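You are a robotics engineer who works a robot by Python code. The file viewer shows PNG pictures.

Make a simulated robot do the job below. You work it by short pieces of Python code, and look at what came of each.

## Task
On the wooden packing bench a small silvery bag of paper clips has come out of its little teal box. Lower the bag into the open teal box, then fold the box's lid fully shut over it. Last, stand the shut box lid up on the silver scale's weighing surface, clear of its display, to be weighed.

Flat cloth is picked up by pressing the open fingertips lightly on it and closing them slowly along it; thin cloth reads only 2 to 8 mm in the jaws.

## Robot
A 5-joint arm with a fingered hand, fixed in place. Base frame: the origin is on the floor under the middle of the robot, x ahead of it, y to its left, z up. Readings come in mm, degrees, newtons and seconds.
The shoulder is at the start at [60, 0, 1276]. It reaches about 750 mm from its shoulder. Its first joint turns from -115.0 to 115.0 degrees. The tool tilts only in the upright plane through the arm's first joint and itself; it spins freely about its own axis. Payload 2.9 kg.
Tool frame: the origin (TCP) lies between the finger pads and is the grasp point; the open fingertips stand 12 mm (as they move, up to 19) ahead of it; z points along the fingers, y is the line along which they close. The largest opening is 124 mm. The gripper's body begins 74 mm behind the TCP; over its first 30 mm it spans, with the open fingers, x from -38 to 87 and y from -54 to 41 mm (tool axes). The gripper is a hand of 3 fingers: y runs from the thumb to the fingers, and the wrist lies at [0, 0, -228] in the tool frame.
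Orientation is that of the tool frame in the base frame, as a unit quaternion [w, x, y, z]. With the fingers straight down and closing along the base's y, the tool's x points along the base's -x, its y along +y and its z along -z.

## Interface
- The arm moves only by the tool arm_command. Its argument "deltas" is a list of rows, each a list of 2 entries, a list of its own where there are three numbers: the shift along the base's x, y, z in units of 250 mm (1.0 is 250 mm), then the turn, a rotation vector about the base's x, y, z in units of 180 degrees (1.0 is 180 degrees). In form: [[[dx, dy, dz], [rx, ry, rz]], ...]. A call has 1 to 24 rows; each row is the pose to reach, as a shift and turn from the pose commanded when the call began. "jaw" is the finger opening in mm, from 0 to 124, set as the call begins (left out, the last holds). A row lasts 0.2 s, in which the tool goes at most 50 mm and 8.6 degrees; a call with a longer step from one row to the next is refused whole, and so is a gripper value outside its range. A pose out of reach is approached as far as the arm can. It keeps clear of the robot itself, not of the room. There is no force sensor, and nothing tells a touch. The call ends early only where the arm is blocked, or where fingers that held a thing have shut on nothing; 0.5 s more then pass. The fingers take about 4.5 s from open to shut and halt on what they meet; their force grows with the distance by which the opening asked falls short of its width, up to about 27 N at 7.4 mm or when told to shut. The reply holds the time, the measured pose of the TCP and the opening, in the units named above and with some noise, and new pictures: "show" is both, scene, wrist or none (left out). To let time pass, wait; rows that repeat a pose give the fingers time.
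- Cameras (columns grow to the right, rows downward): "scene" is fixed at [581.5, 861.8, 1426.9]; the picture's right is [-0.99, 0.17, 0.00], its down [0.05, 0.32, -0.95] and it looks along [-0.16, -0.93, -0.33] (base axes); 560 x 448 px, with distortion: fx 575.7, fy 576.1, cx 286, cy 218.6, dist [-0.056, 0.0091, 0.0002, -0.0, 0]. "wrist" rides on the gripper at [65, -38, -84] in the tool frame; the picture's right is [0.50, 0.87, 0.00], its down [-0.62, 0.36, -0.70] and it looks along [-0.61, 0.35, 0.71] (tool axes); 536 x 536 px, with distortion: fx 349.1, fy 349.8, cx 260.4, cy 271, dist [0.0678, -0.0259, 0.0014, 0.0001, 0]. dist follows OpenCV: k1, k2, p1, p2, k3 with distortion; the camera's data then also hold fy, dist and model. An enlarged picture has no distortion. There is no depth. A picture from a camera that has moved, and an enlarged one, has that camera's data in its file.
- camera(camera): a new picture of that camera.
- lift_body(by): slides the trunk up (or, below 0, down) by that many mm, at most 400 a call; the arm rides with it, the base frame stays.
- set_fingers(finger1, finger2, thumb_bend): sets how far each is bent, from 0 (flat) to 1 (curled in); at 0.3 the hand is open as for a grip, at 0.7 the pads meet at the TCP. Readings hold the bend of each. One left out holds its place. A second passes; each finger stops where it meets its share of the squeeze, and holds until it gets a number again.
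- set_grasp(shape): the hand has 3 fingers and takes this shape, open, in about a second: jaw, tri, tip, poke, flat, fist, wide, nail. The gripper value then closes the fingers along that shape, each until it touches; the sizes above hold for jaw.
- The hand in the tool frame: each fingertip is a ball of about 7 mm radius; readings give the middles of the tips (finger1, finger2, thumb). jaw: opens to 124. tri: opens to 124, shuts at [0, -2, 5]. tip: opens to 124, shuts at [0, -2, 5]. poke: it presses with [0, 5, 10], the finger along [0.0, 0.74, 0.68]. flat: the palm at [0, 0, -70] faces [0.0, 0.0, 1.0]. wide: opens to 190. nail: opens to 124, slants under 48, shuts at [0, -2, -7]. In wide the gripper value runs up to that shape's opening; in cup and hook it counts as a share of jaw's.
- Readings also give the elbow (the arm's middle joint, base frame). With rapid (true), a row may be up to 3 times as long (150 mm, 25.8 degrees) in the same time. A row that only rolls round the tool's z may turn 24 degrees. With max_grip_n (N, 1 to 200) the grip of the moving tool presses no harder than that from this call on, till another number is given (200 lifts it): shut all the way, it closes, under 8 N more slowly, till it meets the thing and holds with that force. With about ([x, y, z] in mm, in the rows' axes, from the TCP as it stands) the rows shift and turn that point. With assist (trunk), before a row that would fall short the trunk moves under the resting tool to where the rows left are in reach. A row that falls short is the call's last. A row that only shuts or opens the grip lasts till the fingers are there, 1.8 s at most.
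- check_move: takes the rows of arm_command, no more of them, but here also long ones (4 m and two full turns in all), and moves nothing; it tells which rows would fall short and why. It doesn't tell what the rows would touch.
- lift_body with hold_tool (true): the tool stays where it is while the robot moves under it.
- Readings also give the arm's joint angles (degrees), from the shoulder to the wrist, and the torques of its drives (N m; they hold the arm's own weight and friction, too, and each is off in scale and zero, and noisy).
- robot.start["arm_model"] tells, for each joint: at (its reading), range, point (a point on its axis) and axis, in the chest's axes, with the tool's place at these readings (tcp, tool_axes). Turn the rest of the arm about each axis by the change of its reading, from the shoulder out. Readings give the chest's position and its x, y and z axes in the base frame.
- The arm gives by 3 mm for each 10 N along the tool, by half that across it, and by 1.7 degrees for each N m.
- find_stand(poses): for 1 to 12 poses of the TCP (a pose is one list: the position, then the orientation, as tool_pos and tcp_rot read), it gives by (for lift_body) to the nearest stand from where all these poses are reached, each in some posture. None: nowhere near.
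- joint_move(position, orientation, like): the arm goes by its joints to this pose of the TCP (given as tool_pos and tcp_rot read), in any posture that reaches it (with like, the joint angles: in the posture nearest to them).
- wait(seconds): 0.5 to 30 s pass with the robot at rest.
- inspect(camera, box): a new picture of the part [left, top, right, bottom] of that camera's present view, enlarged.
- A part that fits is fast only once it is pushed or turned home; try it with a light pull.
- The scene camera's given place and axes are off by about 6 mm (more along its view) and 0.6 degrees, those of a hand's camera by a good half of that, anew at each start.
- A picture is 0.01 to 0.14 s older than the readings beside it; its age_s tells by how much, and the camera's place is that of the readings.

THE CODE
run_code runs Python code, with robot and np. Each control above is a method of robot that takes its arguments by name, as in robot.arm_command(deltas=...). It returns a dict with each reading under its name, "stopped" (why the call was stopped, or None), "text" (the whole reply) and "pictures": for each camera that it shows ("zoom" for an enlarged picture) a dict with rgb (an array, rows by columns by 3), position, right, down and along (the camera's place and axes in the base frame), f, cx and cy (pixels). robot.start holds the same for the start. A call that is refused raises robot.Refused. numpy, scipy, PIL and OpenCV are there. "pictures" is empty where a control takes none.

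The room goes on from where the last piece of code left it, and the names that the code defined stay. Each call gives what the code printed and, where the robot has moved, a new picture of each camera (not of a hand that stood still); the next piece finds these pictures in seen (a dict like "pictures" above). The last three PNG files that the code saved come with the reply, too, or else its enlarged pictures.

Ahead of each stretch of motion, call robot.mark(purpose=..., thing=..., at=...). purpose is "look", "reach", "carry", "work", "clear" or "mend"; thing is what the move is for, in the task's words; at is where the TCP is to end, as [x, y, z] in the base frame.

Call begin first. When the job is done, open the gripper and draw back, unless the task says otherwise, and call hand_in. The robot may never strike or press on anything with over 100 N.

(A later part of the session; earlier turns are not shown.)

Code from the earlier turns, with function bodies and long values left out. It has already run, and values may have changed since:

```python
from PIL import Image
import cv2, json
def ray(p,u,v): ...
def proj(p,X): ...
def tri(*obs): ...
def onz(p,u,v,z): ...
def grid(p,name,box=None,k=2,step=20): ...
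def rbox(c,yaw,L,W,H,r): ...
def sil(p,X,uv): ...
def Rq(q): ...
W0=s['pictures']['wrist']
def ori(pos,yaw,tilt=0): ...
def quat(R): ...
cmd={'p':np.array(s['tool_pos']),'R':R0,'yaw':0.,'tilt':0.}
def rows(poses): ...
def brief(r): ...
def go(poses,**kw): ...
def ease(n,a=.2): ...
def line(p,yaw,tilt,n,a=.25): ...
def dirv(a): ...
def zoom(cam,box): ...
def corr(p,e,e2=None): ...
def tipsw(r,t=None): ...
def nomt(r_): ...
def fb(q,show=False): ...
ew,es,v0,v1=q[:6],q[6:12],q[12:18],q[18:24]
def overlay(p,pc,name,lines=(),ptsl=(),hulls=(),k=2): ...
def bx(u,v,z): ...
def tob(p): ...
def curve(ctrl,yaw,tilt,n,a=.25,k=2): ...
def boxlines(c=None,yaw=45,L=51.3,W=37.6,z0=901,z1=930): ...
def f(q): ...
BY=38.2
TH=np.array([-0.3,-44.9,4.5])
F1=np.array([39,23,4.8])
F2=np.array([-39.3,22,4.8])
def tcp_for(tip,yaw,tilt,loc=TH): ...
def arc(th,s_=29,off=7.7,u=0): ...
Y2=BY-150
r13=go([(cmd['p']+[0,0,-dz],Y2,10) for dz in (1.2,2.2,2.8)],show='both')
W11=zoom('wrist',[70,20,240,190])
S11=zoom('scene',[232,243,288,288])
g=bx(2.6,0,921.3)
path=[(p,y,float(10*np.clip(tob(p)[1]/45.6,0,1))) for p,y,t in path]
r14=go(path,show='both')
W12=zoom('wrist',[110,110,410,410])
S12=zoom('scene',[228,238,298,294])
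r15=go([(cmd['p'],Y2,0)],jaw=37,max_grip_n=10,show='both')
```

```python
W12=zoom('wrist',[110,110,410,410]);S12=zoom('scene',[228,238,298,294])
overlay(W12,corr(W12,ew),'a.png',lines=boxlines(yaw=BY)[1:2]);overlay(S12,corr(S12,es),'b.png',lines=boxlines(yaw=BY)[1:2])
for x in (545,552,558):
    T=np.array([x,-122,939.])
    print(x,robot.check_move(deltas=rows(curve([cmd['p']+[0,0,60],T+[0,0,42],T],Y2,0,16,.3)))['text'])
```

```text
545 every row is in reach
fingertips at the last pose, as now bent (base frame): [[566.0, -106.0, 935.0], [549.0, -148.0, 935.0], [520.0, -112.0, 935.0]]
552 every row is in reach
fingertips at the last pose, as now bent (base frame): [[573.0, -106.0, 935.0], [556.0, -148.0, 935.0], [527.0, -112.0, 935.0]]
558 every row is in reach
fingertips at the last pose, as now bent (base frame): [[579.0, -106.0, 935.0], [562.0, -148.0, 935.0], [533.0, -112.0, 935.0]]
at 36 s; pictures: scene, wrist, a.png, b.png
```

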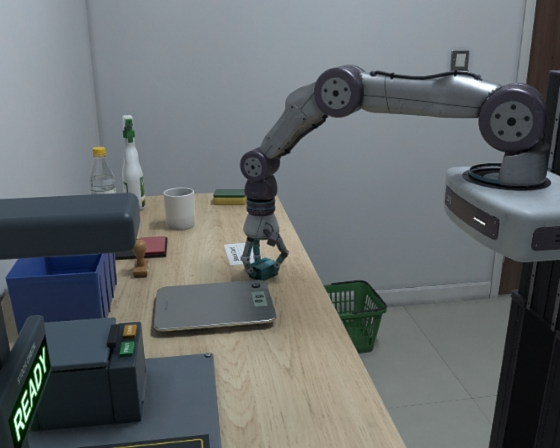

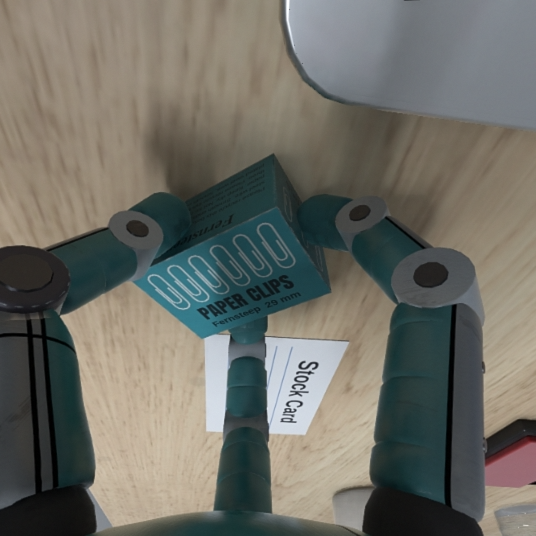

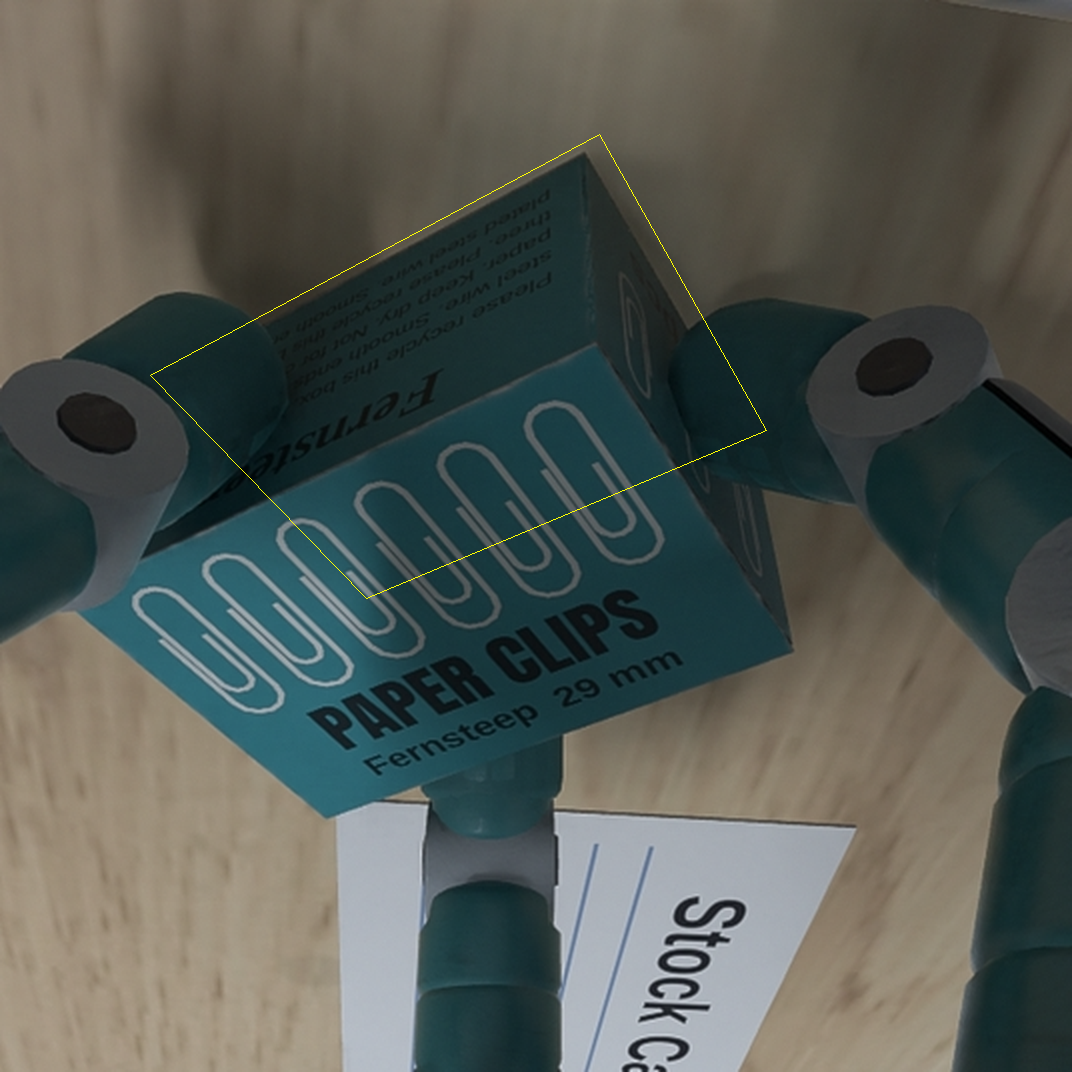

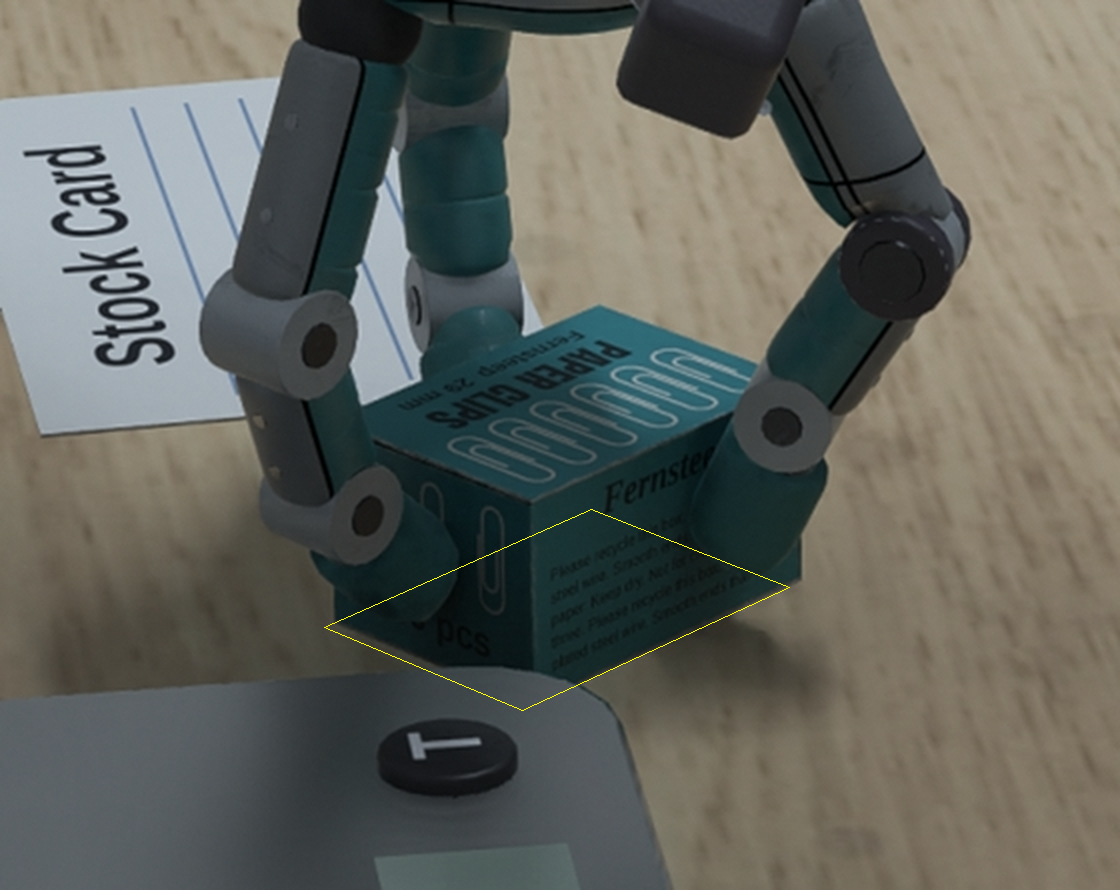

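```python
T=np.array([556,-122,938.9])
path=curve([cmd['p']+[0,0,68],T+[0,0,48],T],Y2,0,18,.35)
for p,_,_ in path: print(p.round(1))
robot.mark(purpose='carry',thing='shut teal box',at=T.tolist())
r16=go(path,show='both')
W13=zoom('wrist',[0,60,420,480]);S13=zoom('scene',[175,255,285,343])
```

```text
[ 449.4 -255.9  922.9]
[ 449.5 -255.7  927.7]
[ 450.  -255.1  935.6]
[ 451.6 -253.   946.4]
[ 455.4 -248.2  959.4]
[ 462.8 -239.   972.2]
[ 473.7 -225.3  981.6]
[ 485.8 -210.1  986.5]
[ 498.3 -194.4  988.1]
[ 510.8 -178.7  987.6]
[ 523.2 -163.1  985.4]
[ 535.3 -148.   980.6]
[ 545.1 -135.7  972.8]
[ 551.5 -127.7  962.9]
[ 554.6 -123.7  953. ]
[ 555.7 -122.3  945.3]
[ 556.  -122.   940.5]
[ 556.  -122.   938.9]
{'stopped': None, 'clock': 40.4, 'tool_pos': [556.8, -119.9, 940.6], 'tcp_rot': [0.001, 0.828, 0.561, -0.002], 'width': 39.7, 'bend': [0.63, 0.57, 0.57], 'fingertips': [[16.0, 9.5, 1.9], [-23.3, 12.8, 4.4], [0.3, -25.8, 5.2]], 'joint angles': [13.7, 90.2, 0.0, 26.7, 0.0, 63.1, 8.0], 'joint torques': [0.65, -9.08, 0.2, -0.82, 0.01, -0.22, 0.01], 'chest position': [0.1, 0.9, 1276.2]}
cmd [ 556.  -122.   938.9] -111.8 0.0
at 41 s; pictures: scene, wrist, 097_zoom.png, 098_zoom.png
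```

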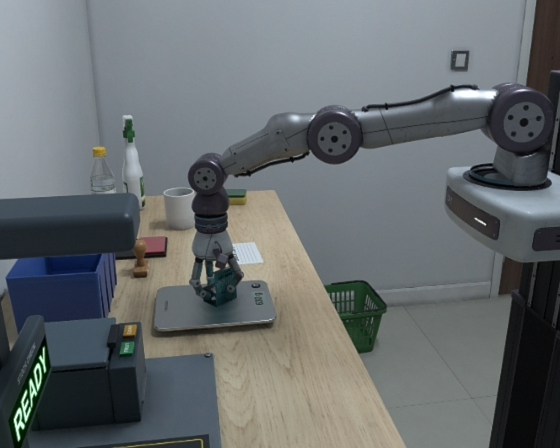

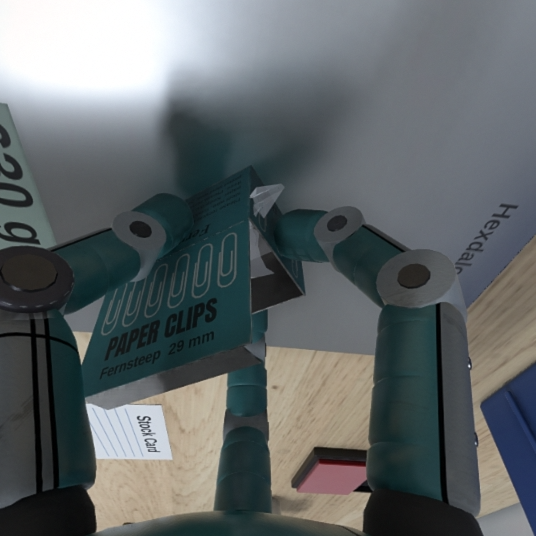

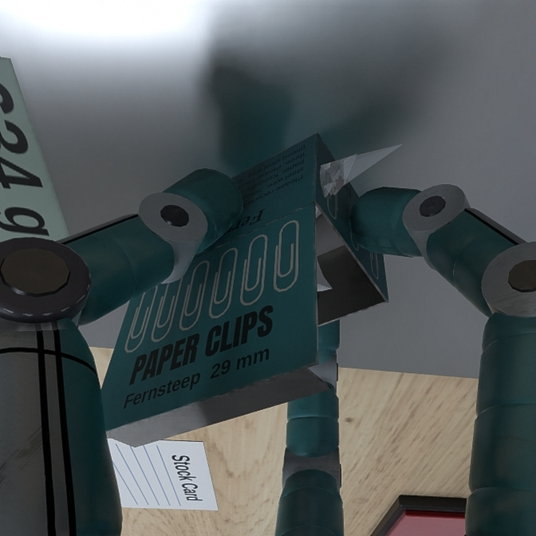

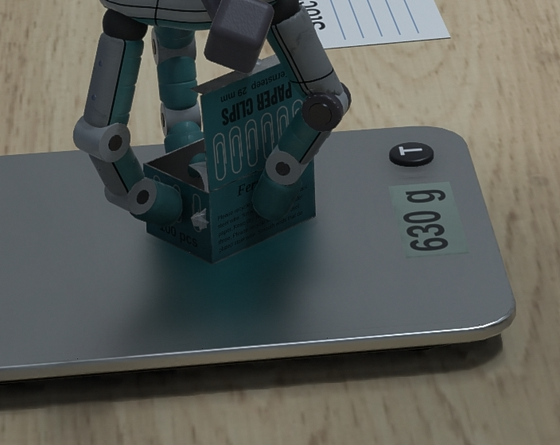

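```python
W13=zoom('wrist',[190,140,370,320]);S13=zoom('scene',[190,258,254,309])
grid(W13,'a.png');grid(S13,'b.png');Image.fromarray(r16['pictures']['wrist']['rgb']).save('c.png')
```

```text
at 44 s; pictures: a.png, b.png, c.png
```

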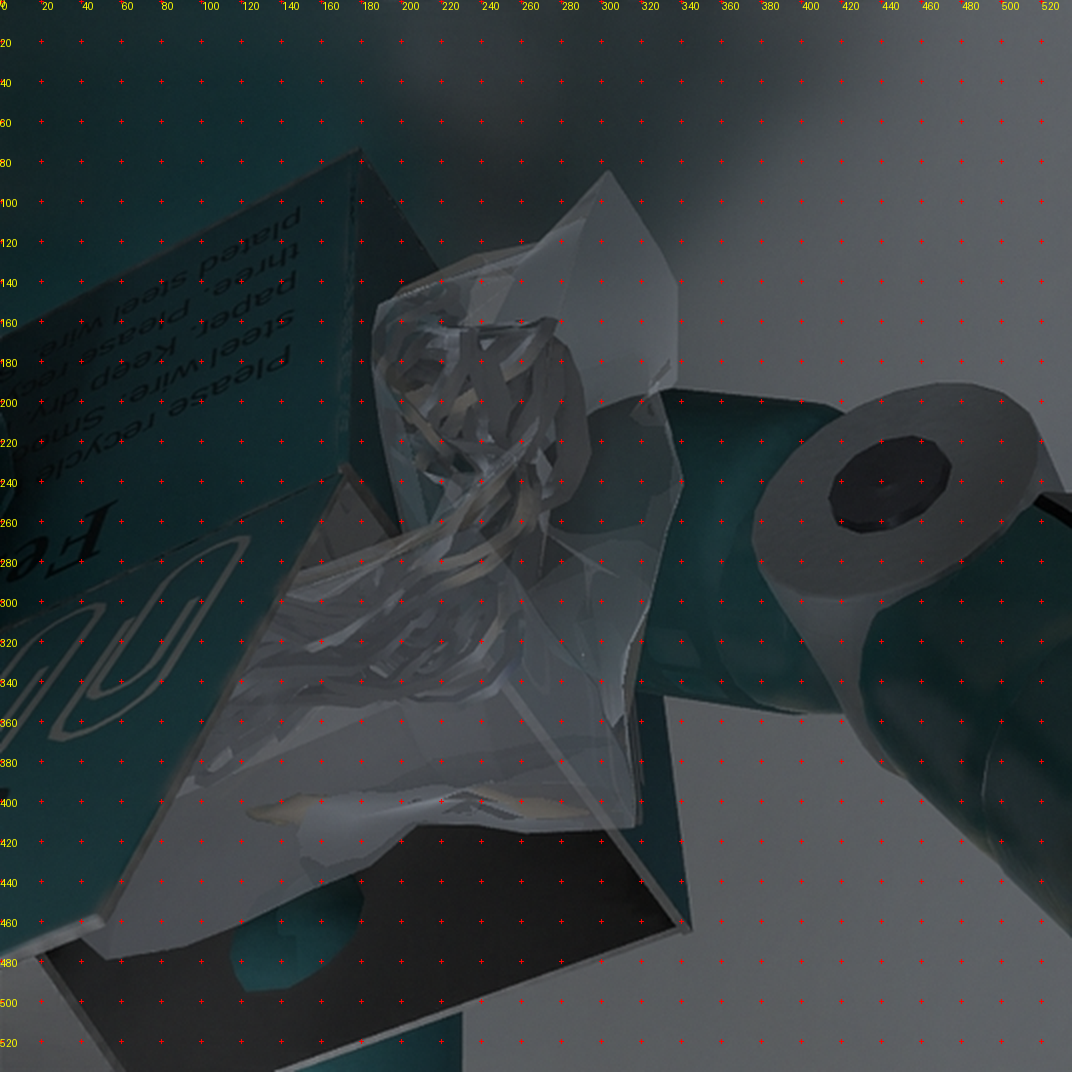

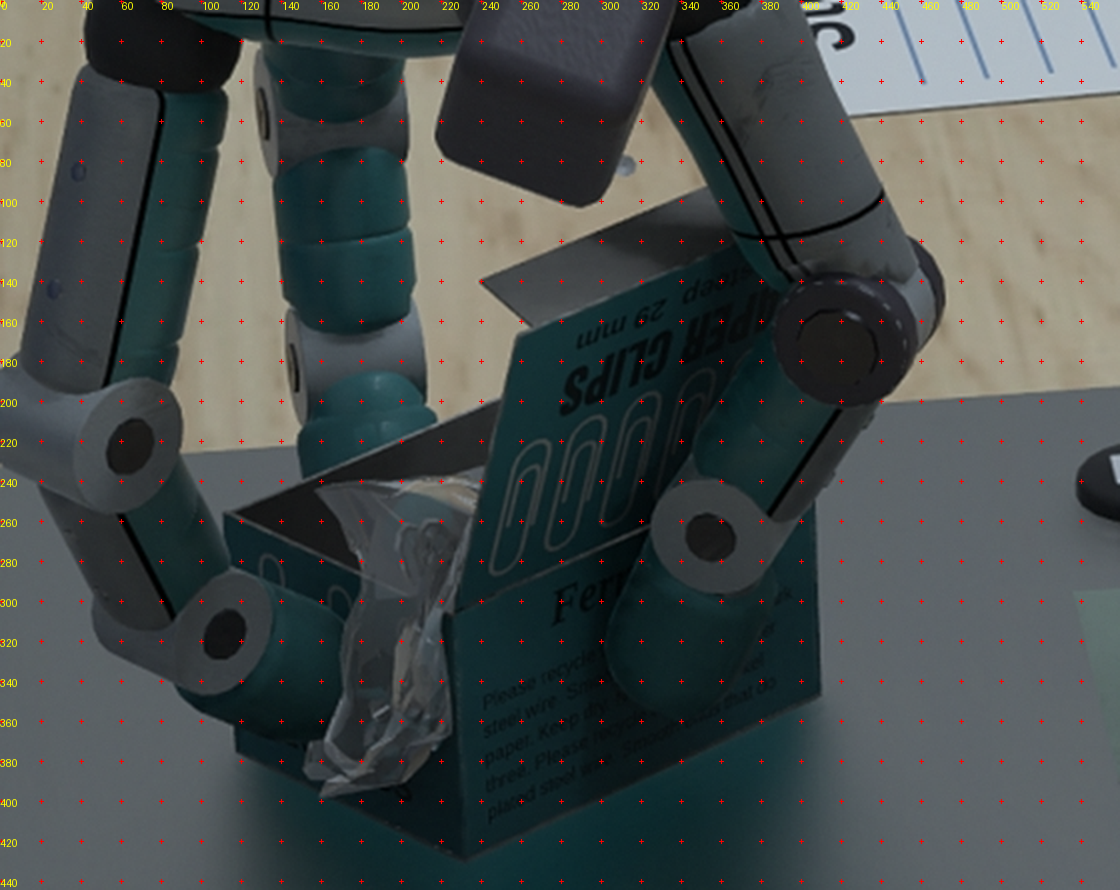

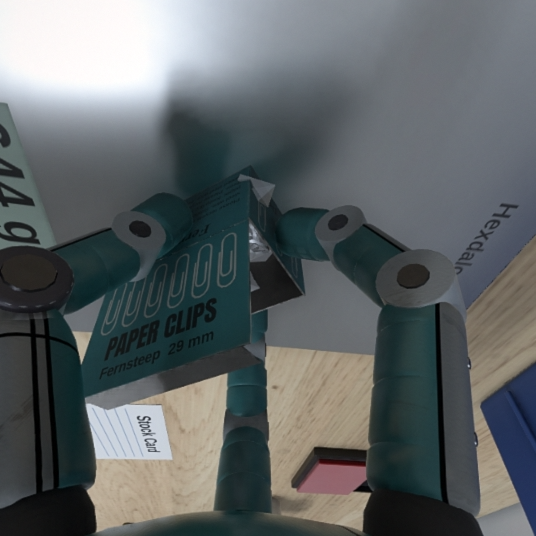

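```python
robot.mark(purpose='mend',thing='teal box',at=cmd['p'].tolist())
r17=robot.set_fingers(finger1=0.45);brief(r17)
W14=zoom('wrist',[150,100,410,360]);S14=zoom('scene',[185,255,265,319])
grid(W14,'a.png');grid(S14,'b.png')
```

```text
{'stopped': None, 'clock': 45.5, 'tool_pos': [555.9, -120.8, 940.9], 'tcp_rot': [0.0, 0.828, 0.561, -0.001], 'width': 39.5, 'bend': [0.51, 0.58, 0.57], 'fingertips': [[31.6, 17.8, 6.6], [-22.6, 12.8, 3.9], [0.3, -25.8, 5.2]], 'joint angles': [13.7, 90.2, 0.0, 26.8, 0.0, 63.0, 8.0], 'joint torques': [0.29, -10.34, 0.11, -1.24, 0.01, -0.31, 0.0], 'chest position': [0.2, 0.8, 1276.1]}
at 46 s; pictures: scene, wrist, a.png, b.png
```

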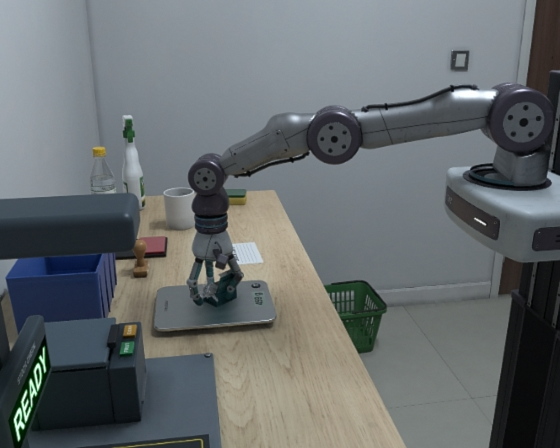

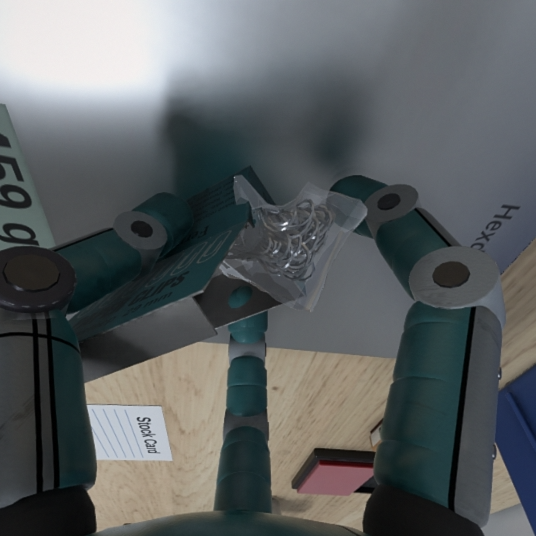

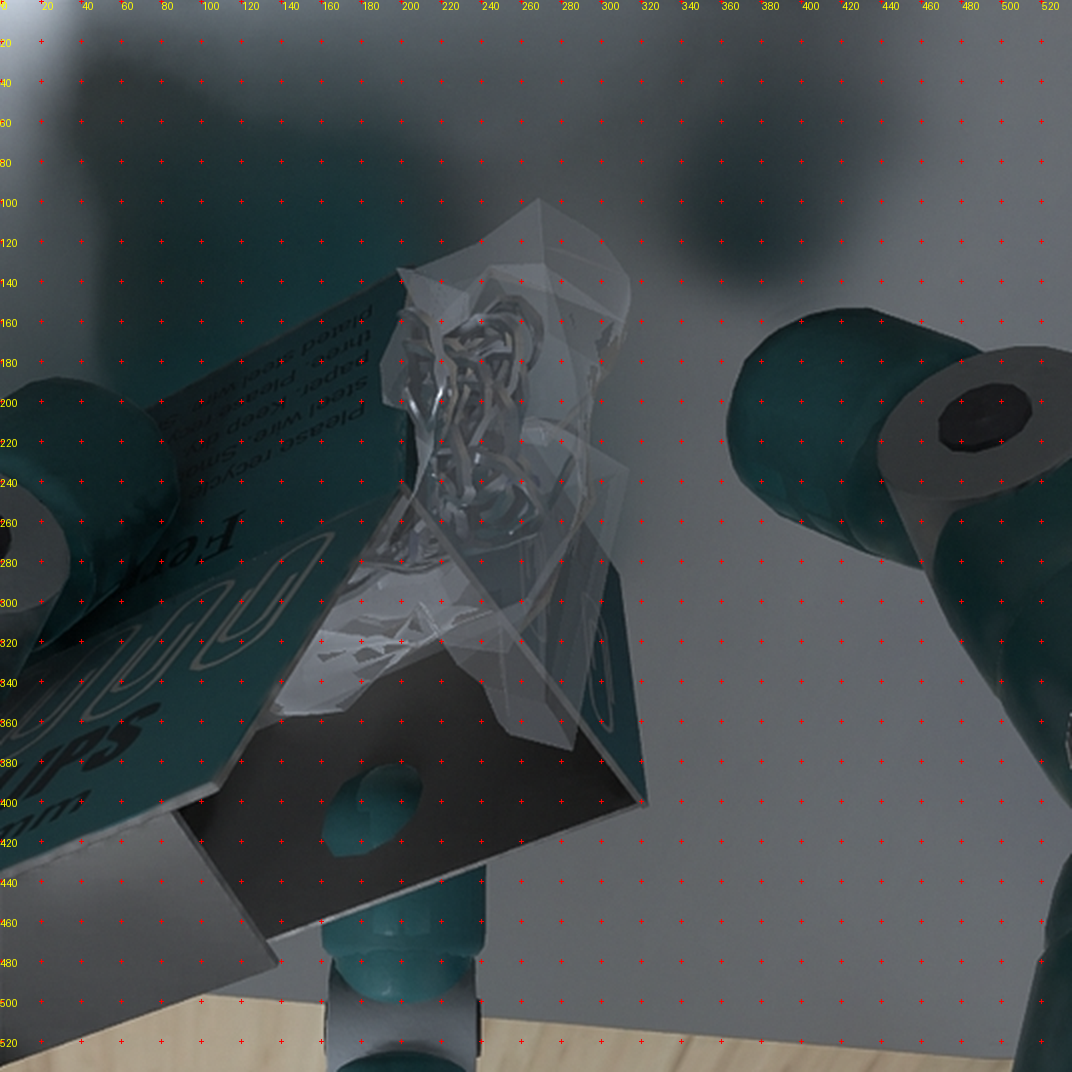

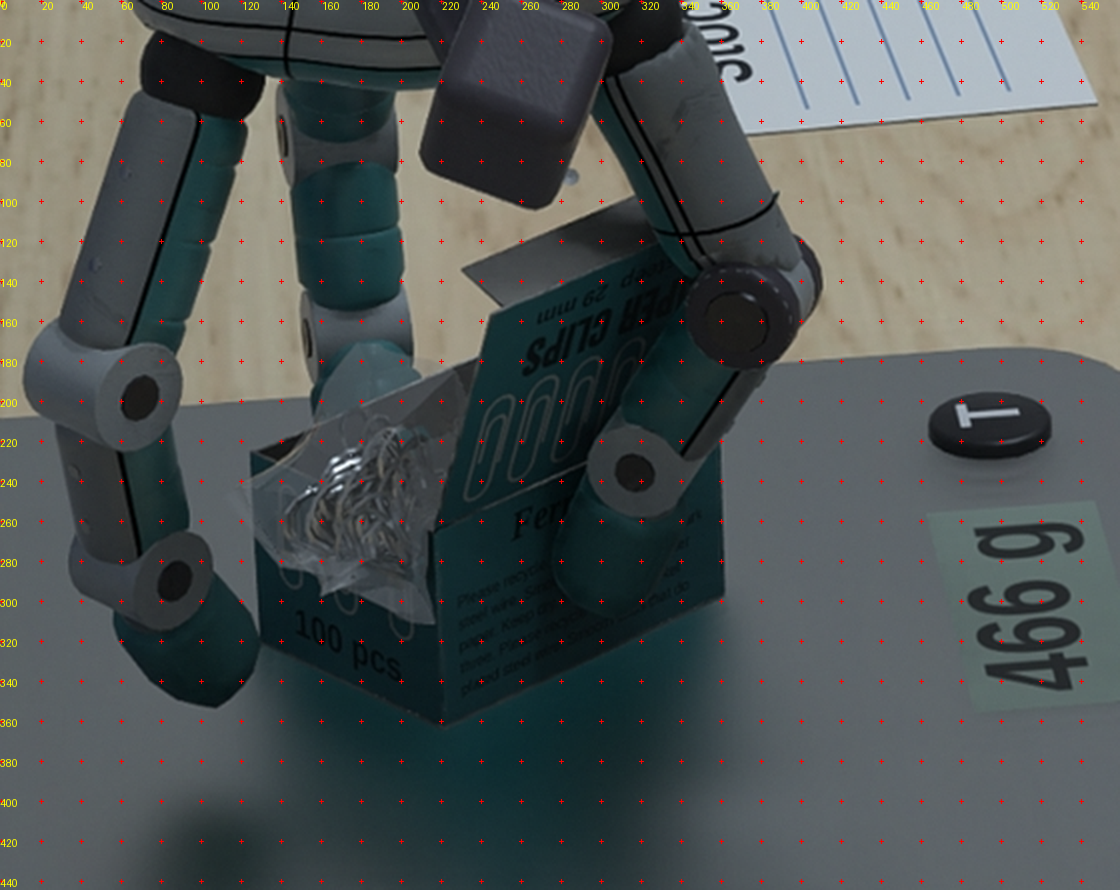

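```python
def look(wb=[100,60,460,420],sb=[175,250,275,330],k=2):
    w=zoom('wrist',wb);s_=zoom('scene',sb);grid(w,'a.png',k=k,step=40);grid(s_,'b.png',k=k,step=40);return w,s_
W14,S14=look()
```

```text
at 47 s; pictures: a.png, b.png
```

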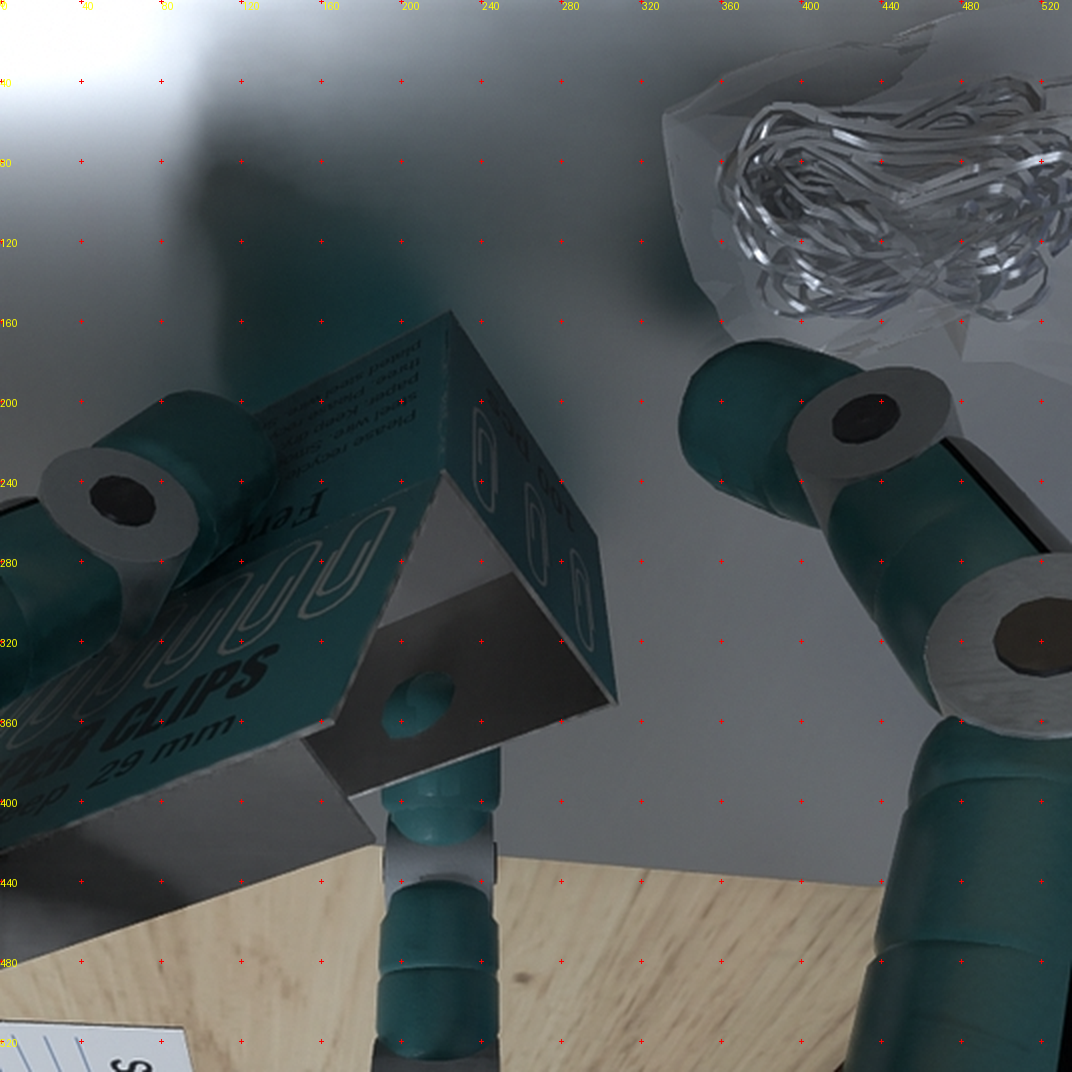

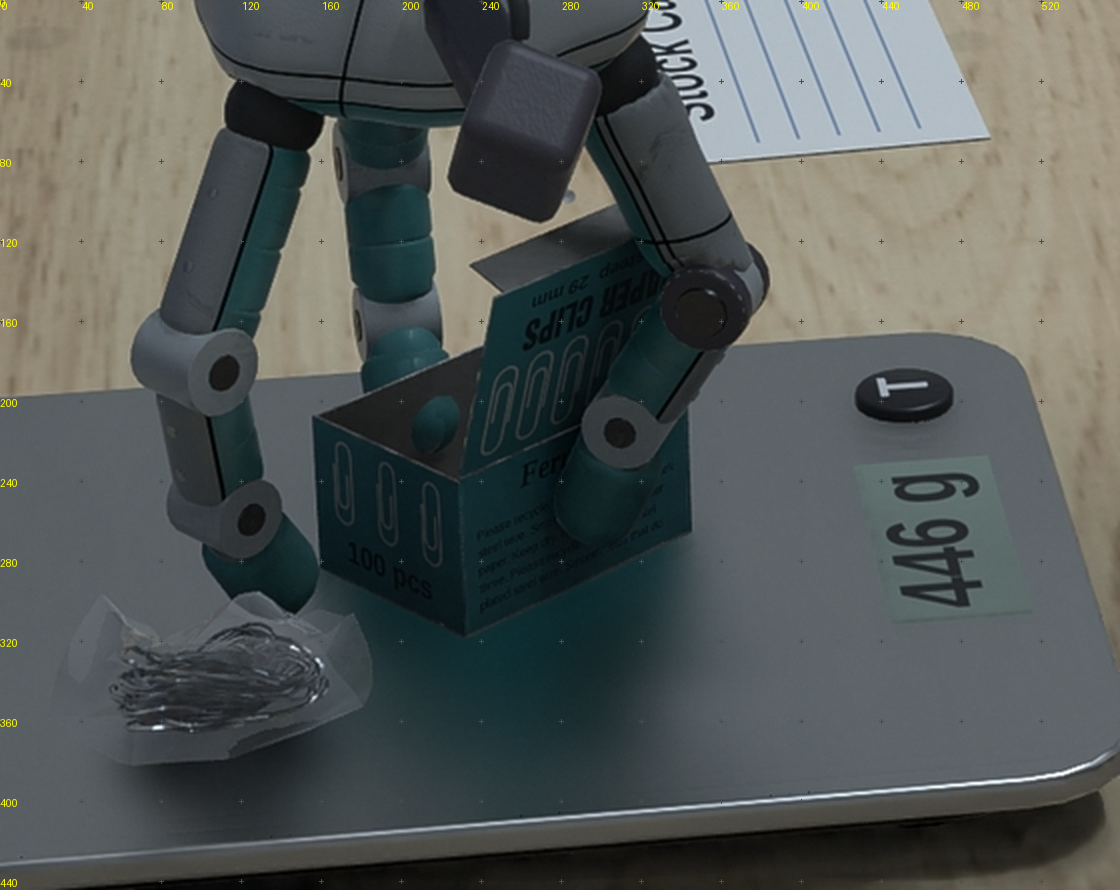

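```python
W15=zoom('wrist',[300,10,536,246]);S15=zoom('scene',[170,292,220,332]);grid(W15,'a.png');grid(S15,'b.png')
```

```text
at 47 s; pictures: a.png, b.png
```

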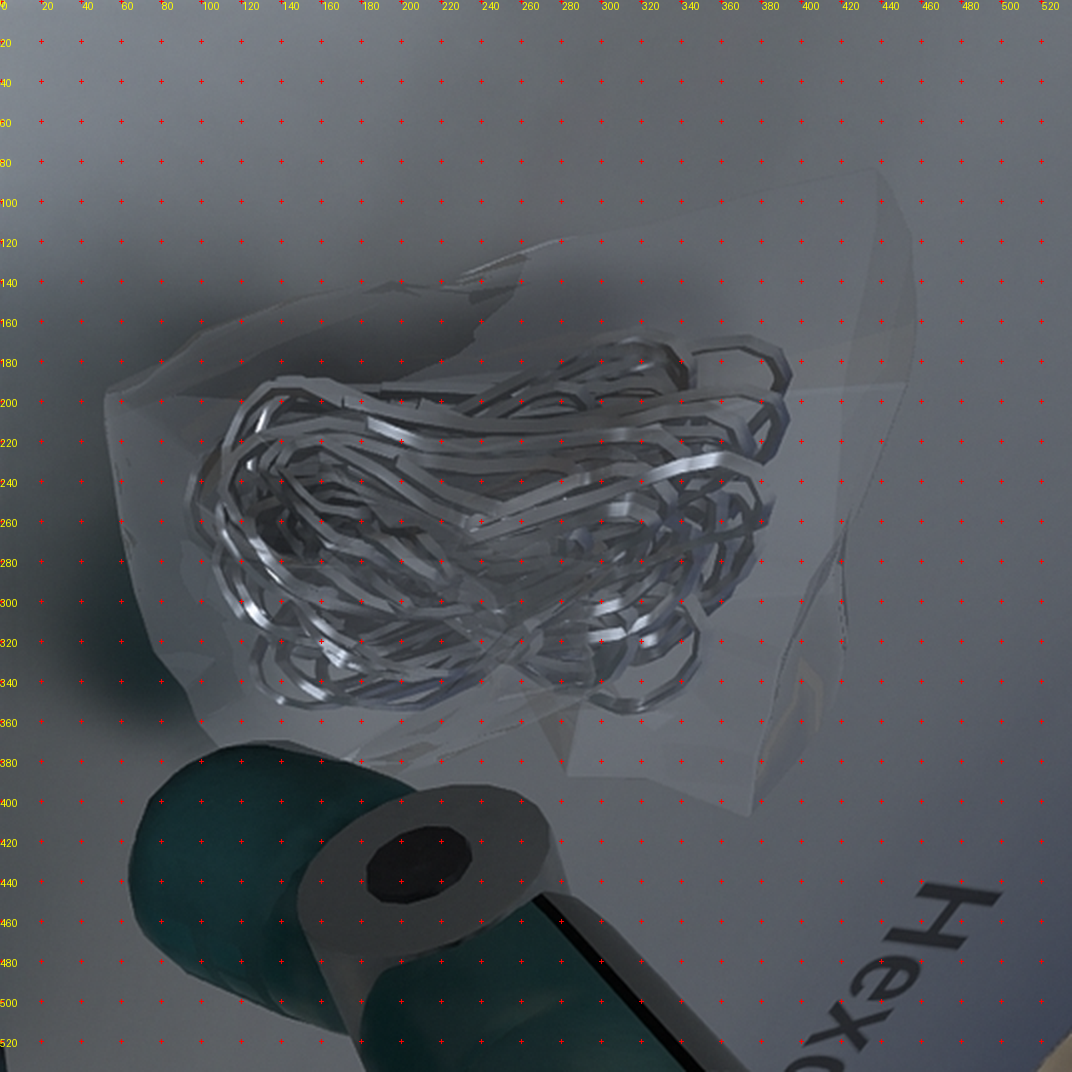

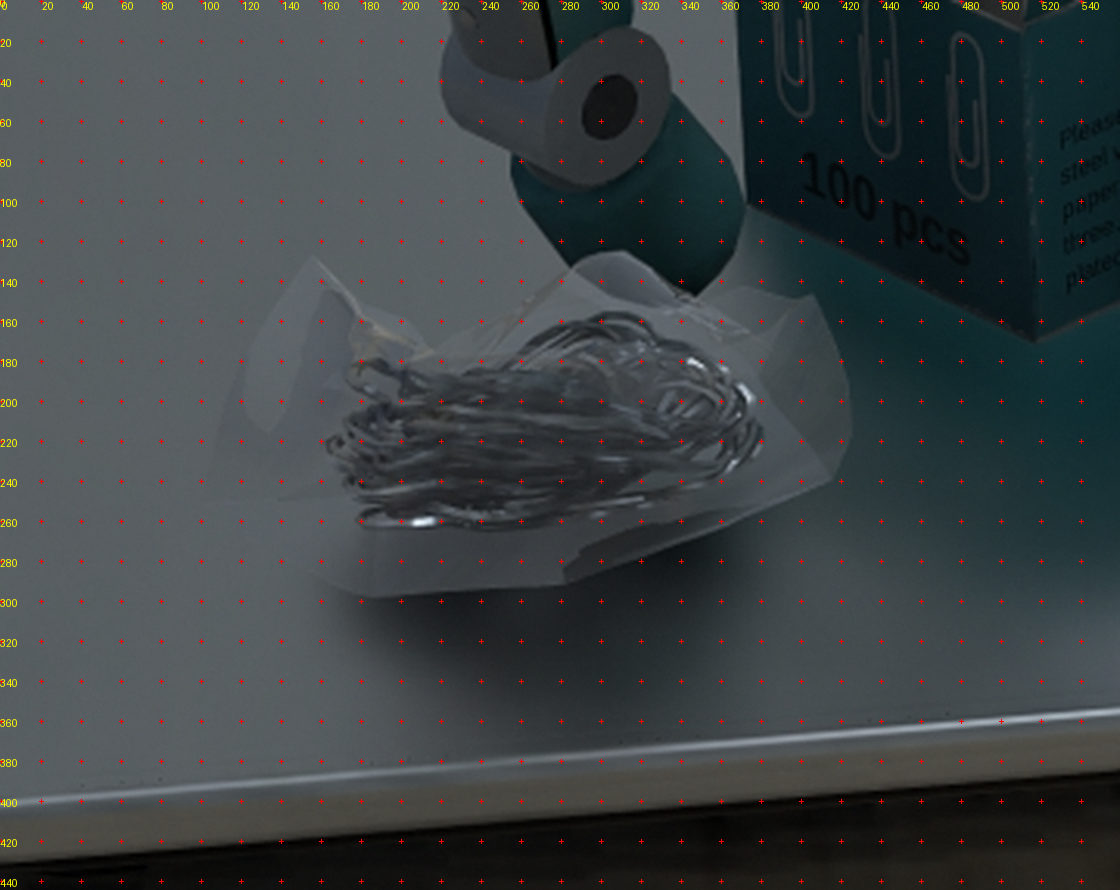

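```python
def enh(p,lo=None,hi=None):
    q=dict(p);g=cv2.GaussianBlur(p['rgb'],(0,0),.8);lab=cv2.cvtColor(g,cv2.COLOR_RGB2LAB)
    lab[...,0]=cv2.createCLAHE(5,(4,4)).apply(lab[...,0]);q['rgb']=cv2.cvtColor(lab,cv2.COLOR_LAB2RGB);return q
grid(enh(W15),'a.png');grid(enh(S15),'b.png')
cw,cs=corr(W15,ew),corr(S15,es)
for n_,a,b in [('near-left',(52,195),(415,238)),('peak',(374,407),(156,127)),('near-right top',(452,190),(100,249)),('near-right bot',(437,83),(175,297)),('clip',(352,229),(210,259)),('bot mid',(262,127),(281,290)),('farleft',(100,360),(406,146)),('far',(283,387),(213,176))]:
    x,e=tri((cw,*a),(cs,*b));print(n_,x,e)
outl=[(52,195),(100,165),(190,141),(275,119),(437,83),(456,120),(452,190),(422,265),(420,335),(374,407),(283,387),(190,390),(100,360),(65,290)]
for z in(921,930): print(z,[tuple(onz(cw,*uv,z)[:2].tolist()) for uv in outl])
cw,cs=corr(W14,ew),corr(S14,es)
for n_,a,b in [('B',(221,235),(229,238)),('A',(308,351),(156,207)),('Bb',(225,155),(232,317)),('Ab',(298,268),(160,283)),('LB',(165,361),(247,147))]:
    x,e=tri((cw,*a),(cs,*b));print(n_,x,e)
```

```text
near-left [571.7 -74.7 920.9] [0.1, 0.1]
peak [612.5 -86.9 938.5] [0.1, 0.1]
near-right top [619.6 -67.5 925. ] [3.4, 3.4]
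near-right bot [609.8 -57.1 922.9] [0.8, 0.8]
clip [606.2 -71.8 922.9] [1.6, 1.6]
bot mid [593.8 -64.5 919.1] [0.0, 0.0]
farleft [575.8 -86.5 933.7] [3.8, 3.8]
far [605.1 -90.4 928. ] [1.5, 1.5]
921 [(571.6, -74.7), (576.2, -70.6), (585.6, -66.6), (594.1, -63.1), (610.0, -57.1), (614.3, -60.2), (618.4, -67.1), (620.2, -75.9), (625.5, -84.7), (625.5, -96.0), (610.9, -94.9), (598.1, -97.3), (584.0, -94.6), (576.4, -85.7)]
930 [(569.6, -71.8), (573.8, -68.1), (582.4, -64.5), (590.2, -61.3), (604.7, -55.9), (608.6, -58.6), (612.3, -64.9), (613.9, -72.9), (618.8, -81.0), (618.8, -91.3), (605.5, -90.2), (593.8, -92.4), (580.9, -90.0), (574.0, -81.9)]
B [554.3 -96.2 950.3] [0.3, 0.3]
A [ 576.9 -124.3  949.6] [0.2, 0.2]
Bb [554.5 -97.5 920.4] [0.4, 0.4]
Ab [ 577.2 -125.5  920.6] [0.1, 0.1]
LB [547.7 -85.4 987.8] [0.5, 0.5]
at 47 s; pictures: a.png, b.png
```

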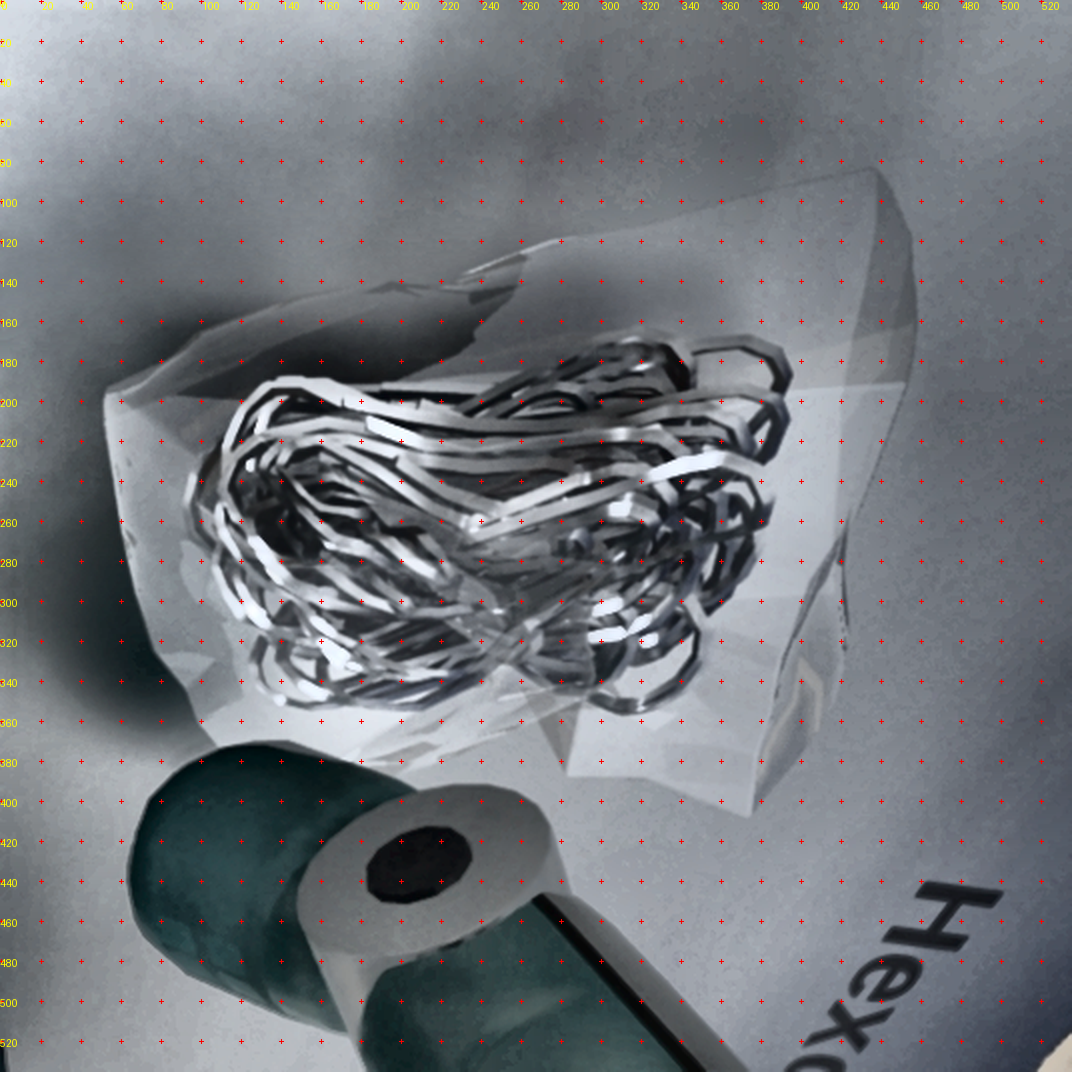

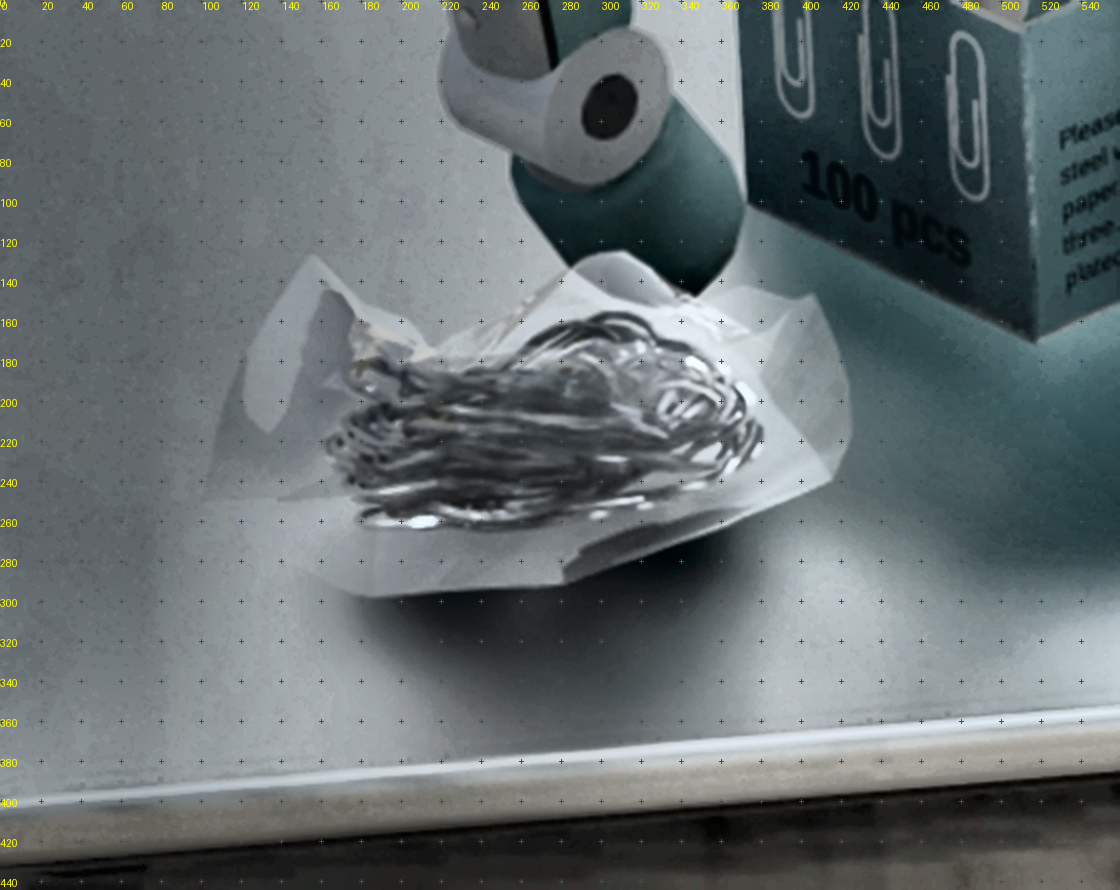

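```python
T=np.array([430.4,-262.1,921.3])
path=curve([cmd['p']+[-4,-4,45],T+[0,0,62],T],Y2,0,16,.35)
print([p.round().tolist() for p,_,_ in path])
robot.mark(purpose='mend',thing='teal box',at=T.tolist())
r18=go(path,max_grip_n=2,show='both')
W16,S16=look([80,60,440,420],[165,230,315,350])
S17=zoom('scene',[170,292,220,332]);grid(enh(S17),'c.png')
```

```text
[[556.0, -122.0, 941.0], [555.0, -123.0, 947.0], [552.0, -127.0, 956.0], [545.0, -134.0, 967.0], [534.0, -147.0, 975.0], [519.0, -163.0, 981.0], [504.0, -180.0, 983.0], [488.0, -197.0, 984.0], [473.0, -215.0, 982.0], [458.0, -232.0, 977.0], [444.0, -246.0, 967.0], [436.0, -256.0, 953.0], [432.0, -260.0, 940.0], [431.0, -262.0, 930.0], [430.0, -262.0, 923.0], [430.0, -262.0, 921.0]]
{'stopped': None, 'clock': 50.3, 'tool_pos': [429.9, -262.4, 922.0], 'tcp_rot': [0.001, 0.828, 0.561, 0.0], 'width': 40.9, 'bend': [0.5, 0.57, 0.57], 'fingertips': [[32.3, 19.1, 6.4], [-23.0, 13.0, 5.6], [-0.1, -26.5, 4.6]], 'joint angles': [35.3, 76.1, 0.0, 67.9, 0.0, 35.8, -13.6], 'joint torques': [0.6, -9.2, 0.23, -1.0, 0.0, -0.25, -0.07], 'chest position': [1.0, -1.1, 1276.3]}
cmd [ 430.4 -262.1  921.3] -111.8 0.0
at 50 s; pictures: scene, wrist, a.png, b.png, c.png
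```

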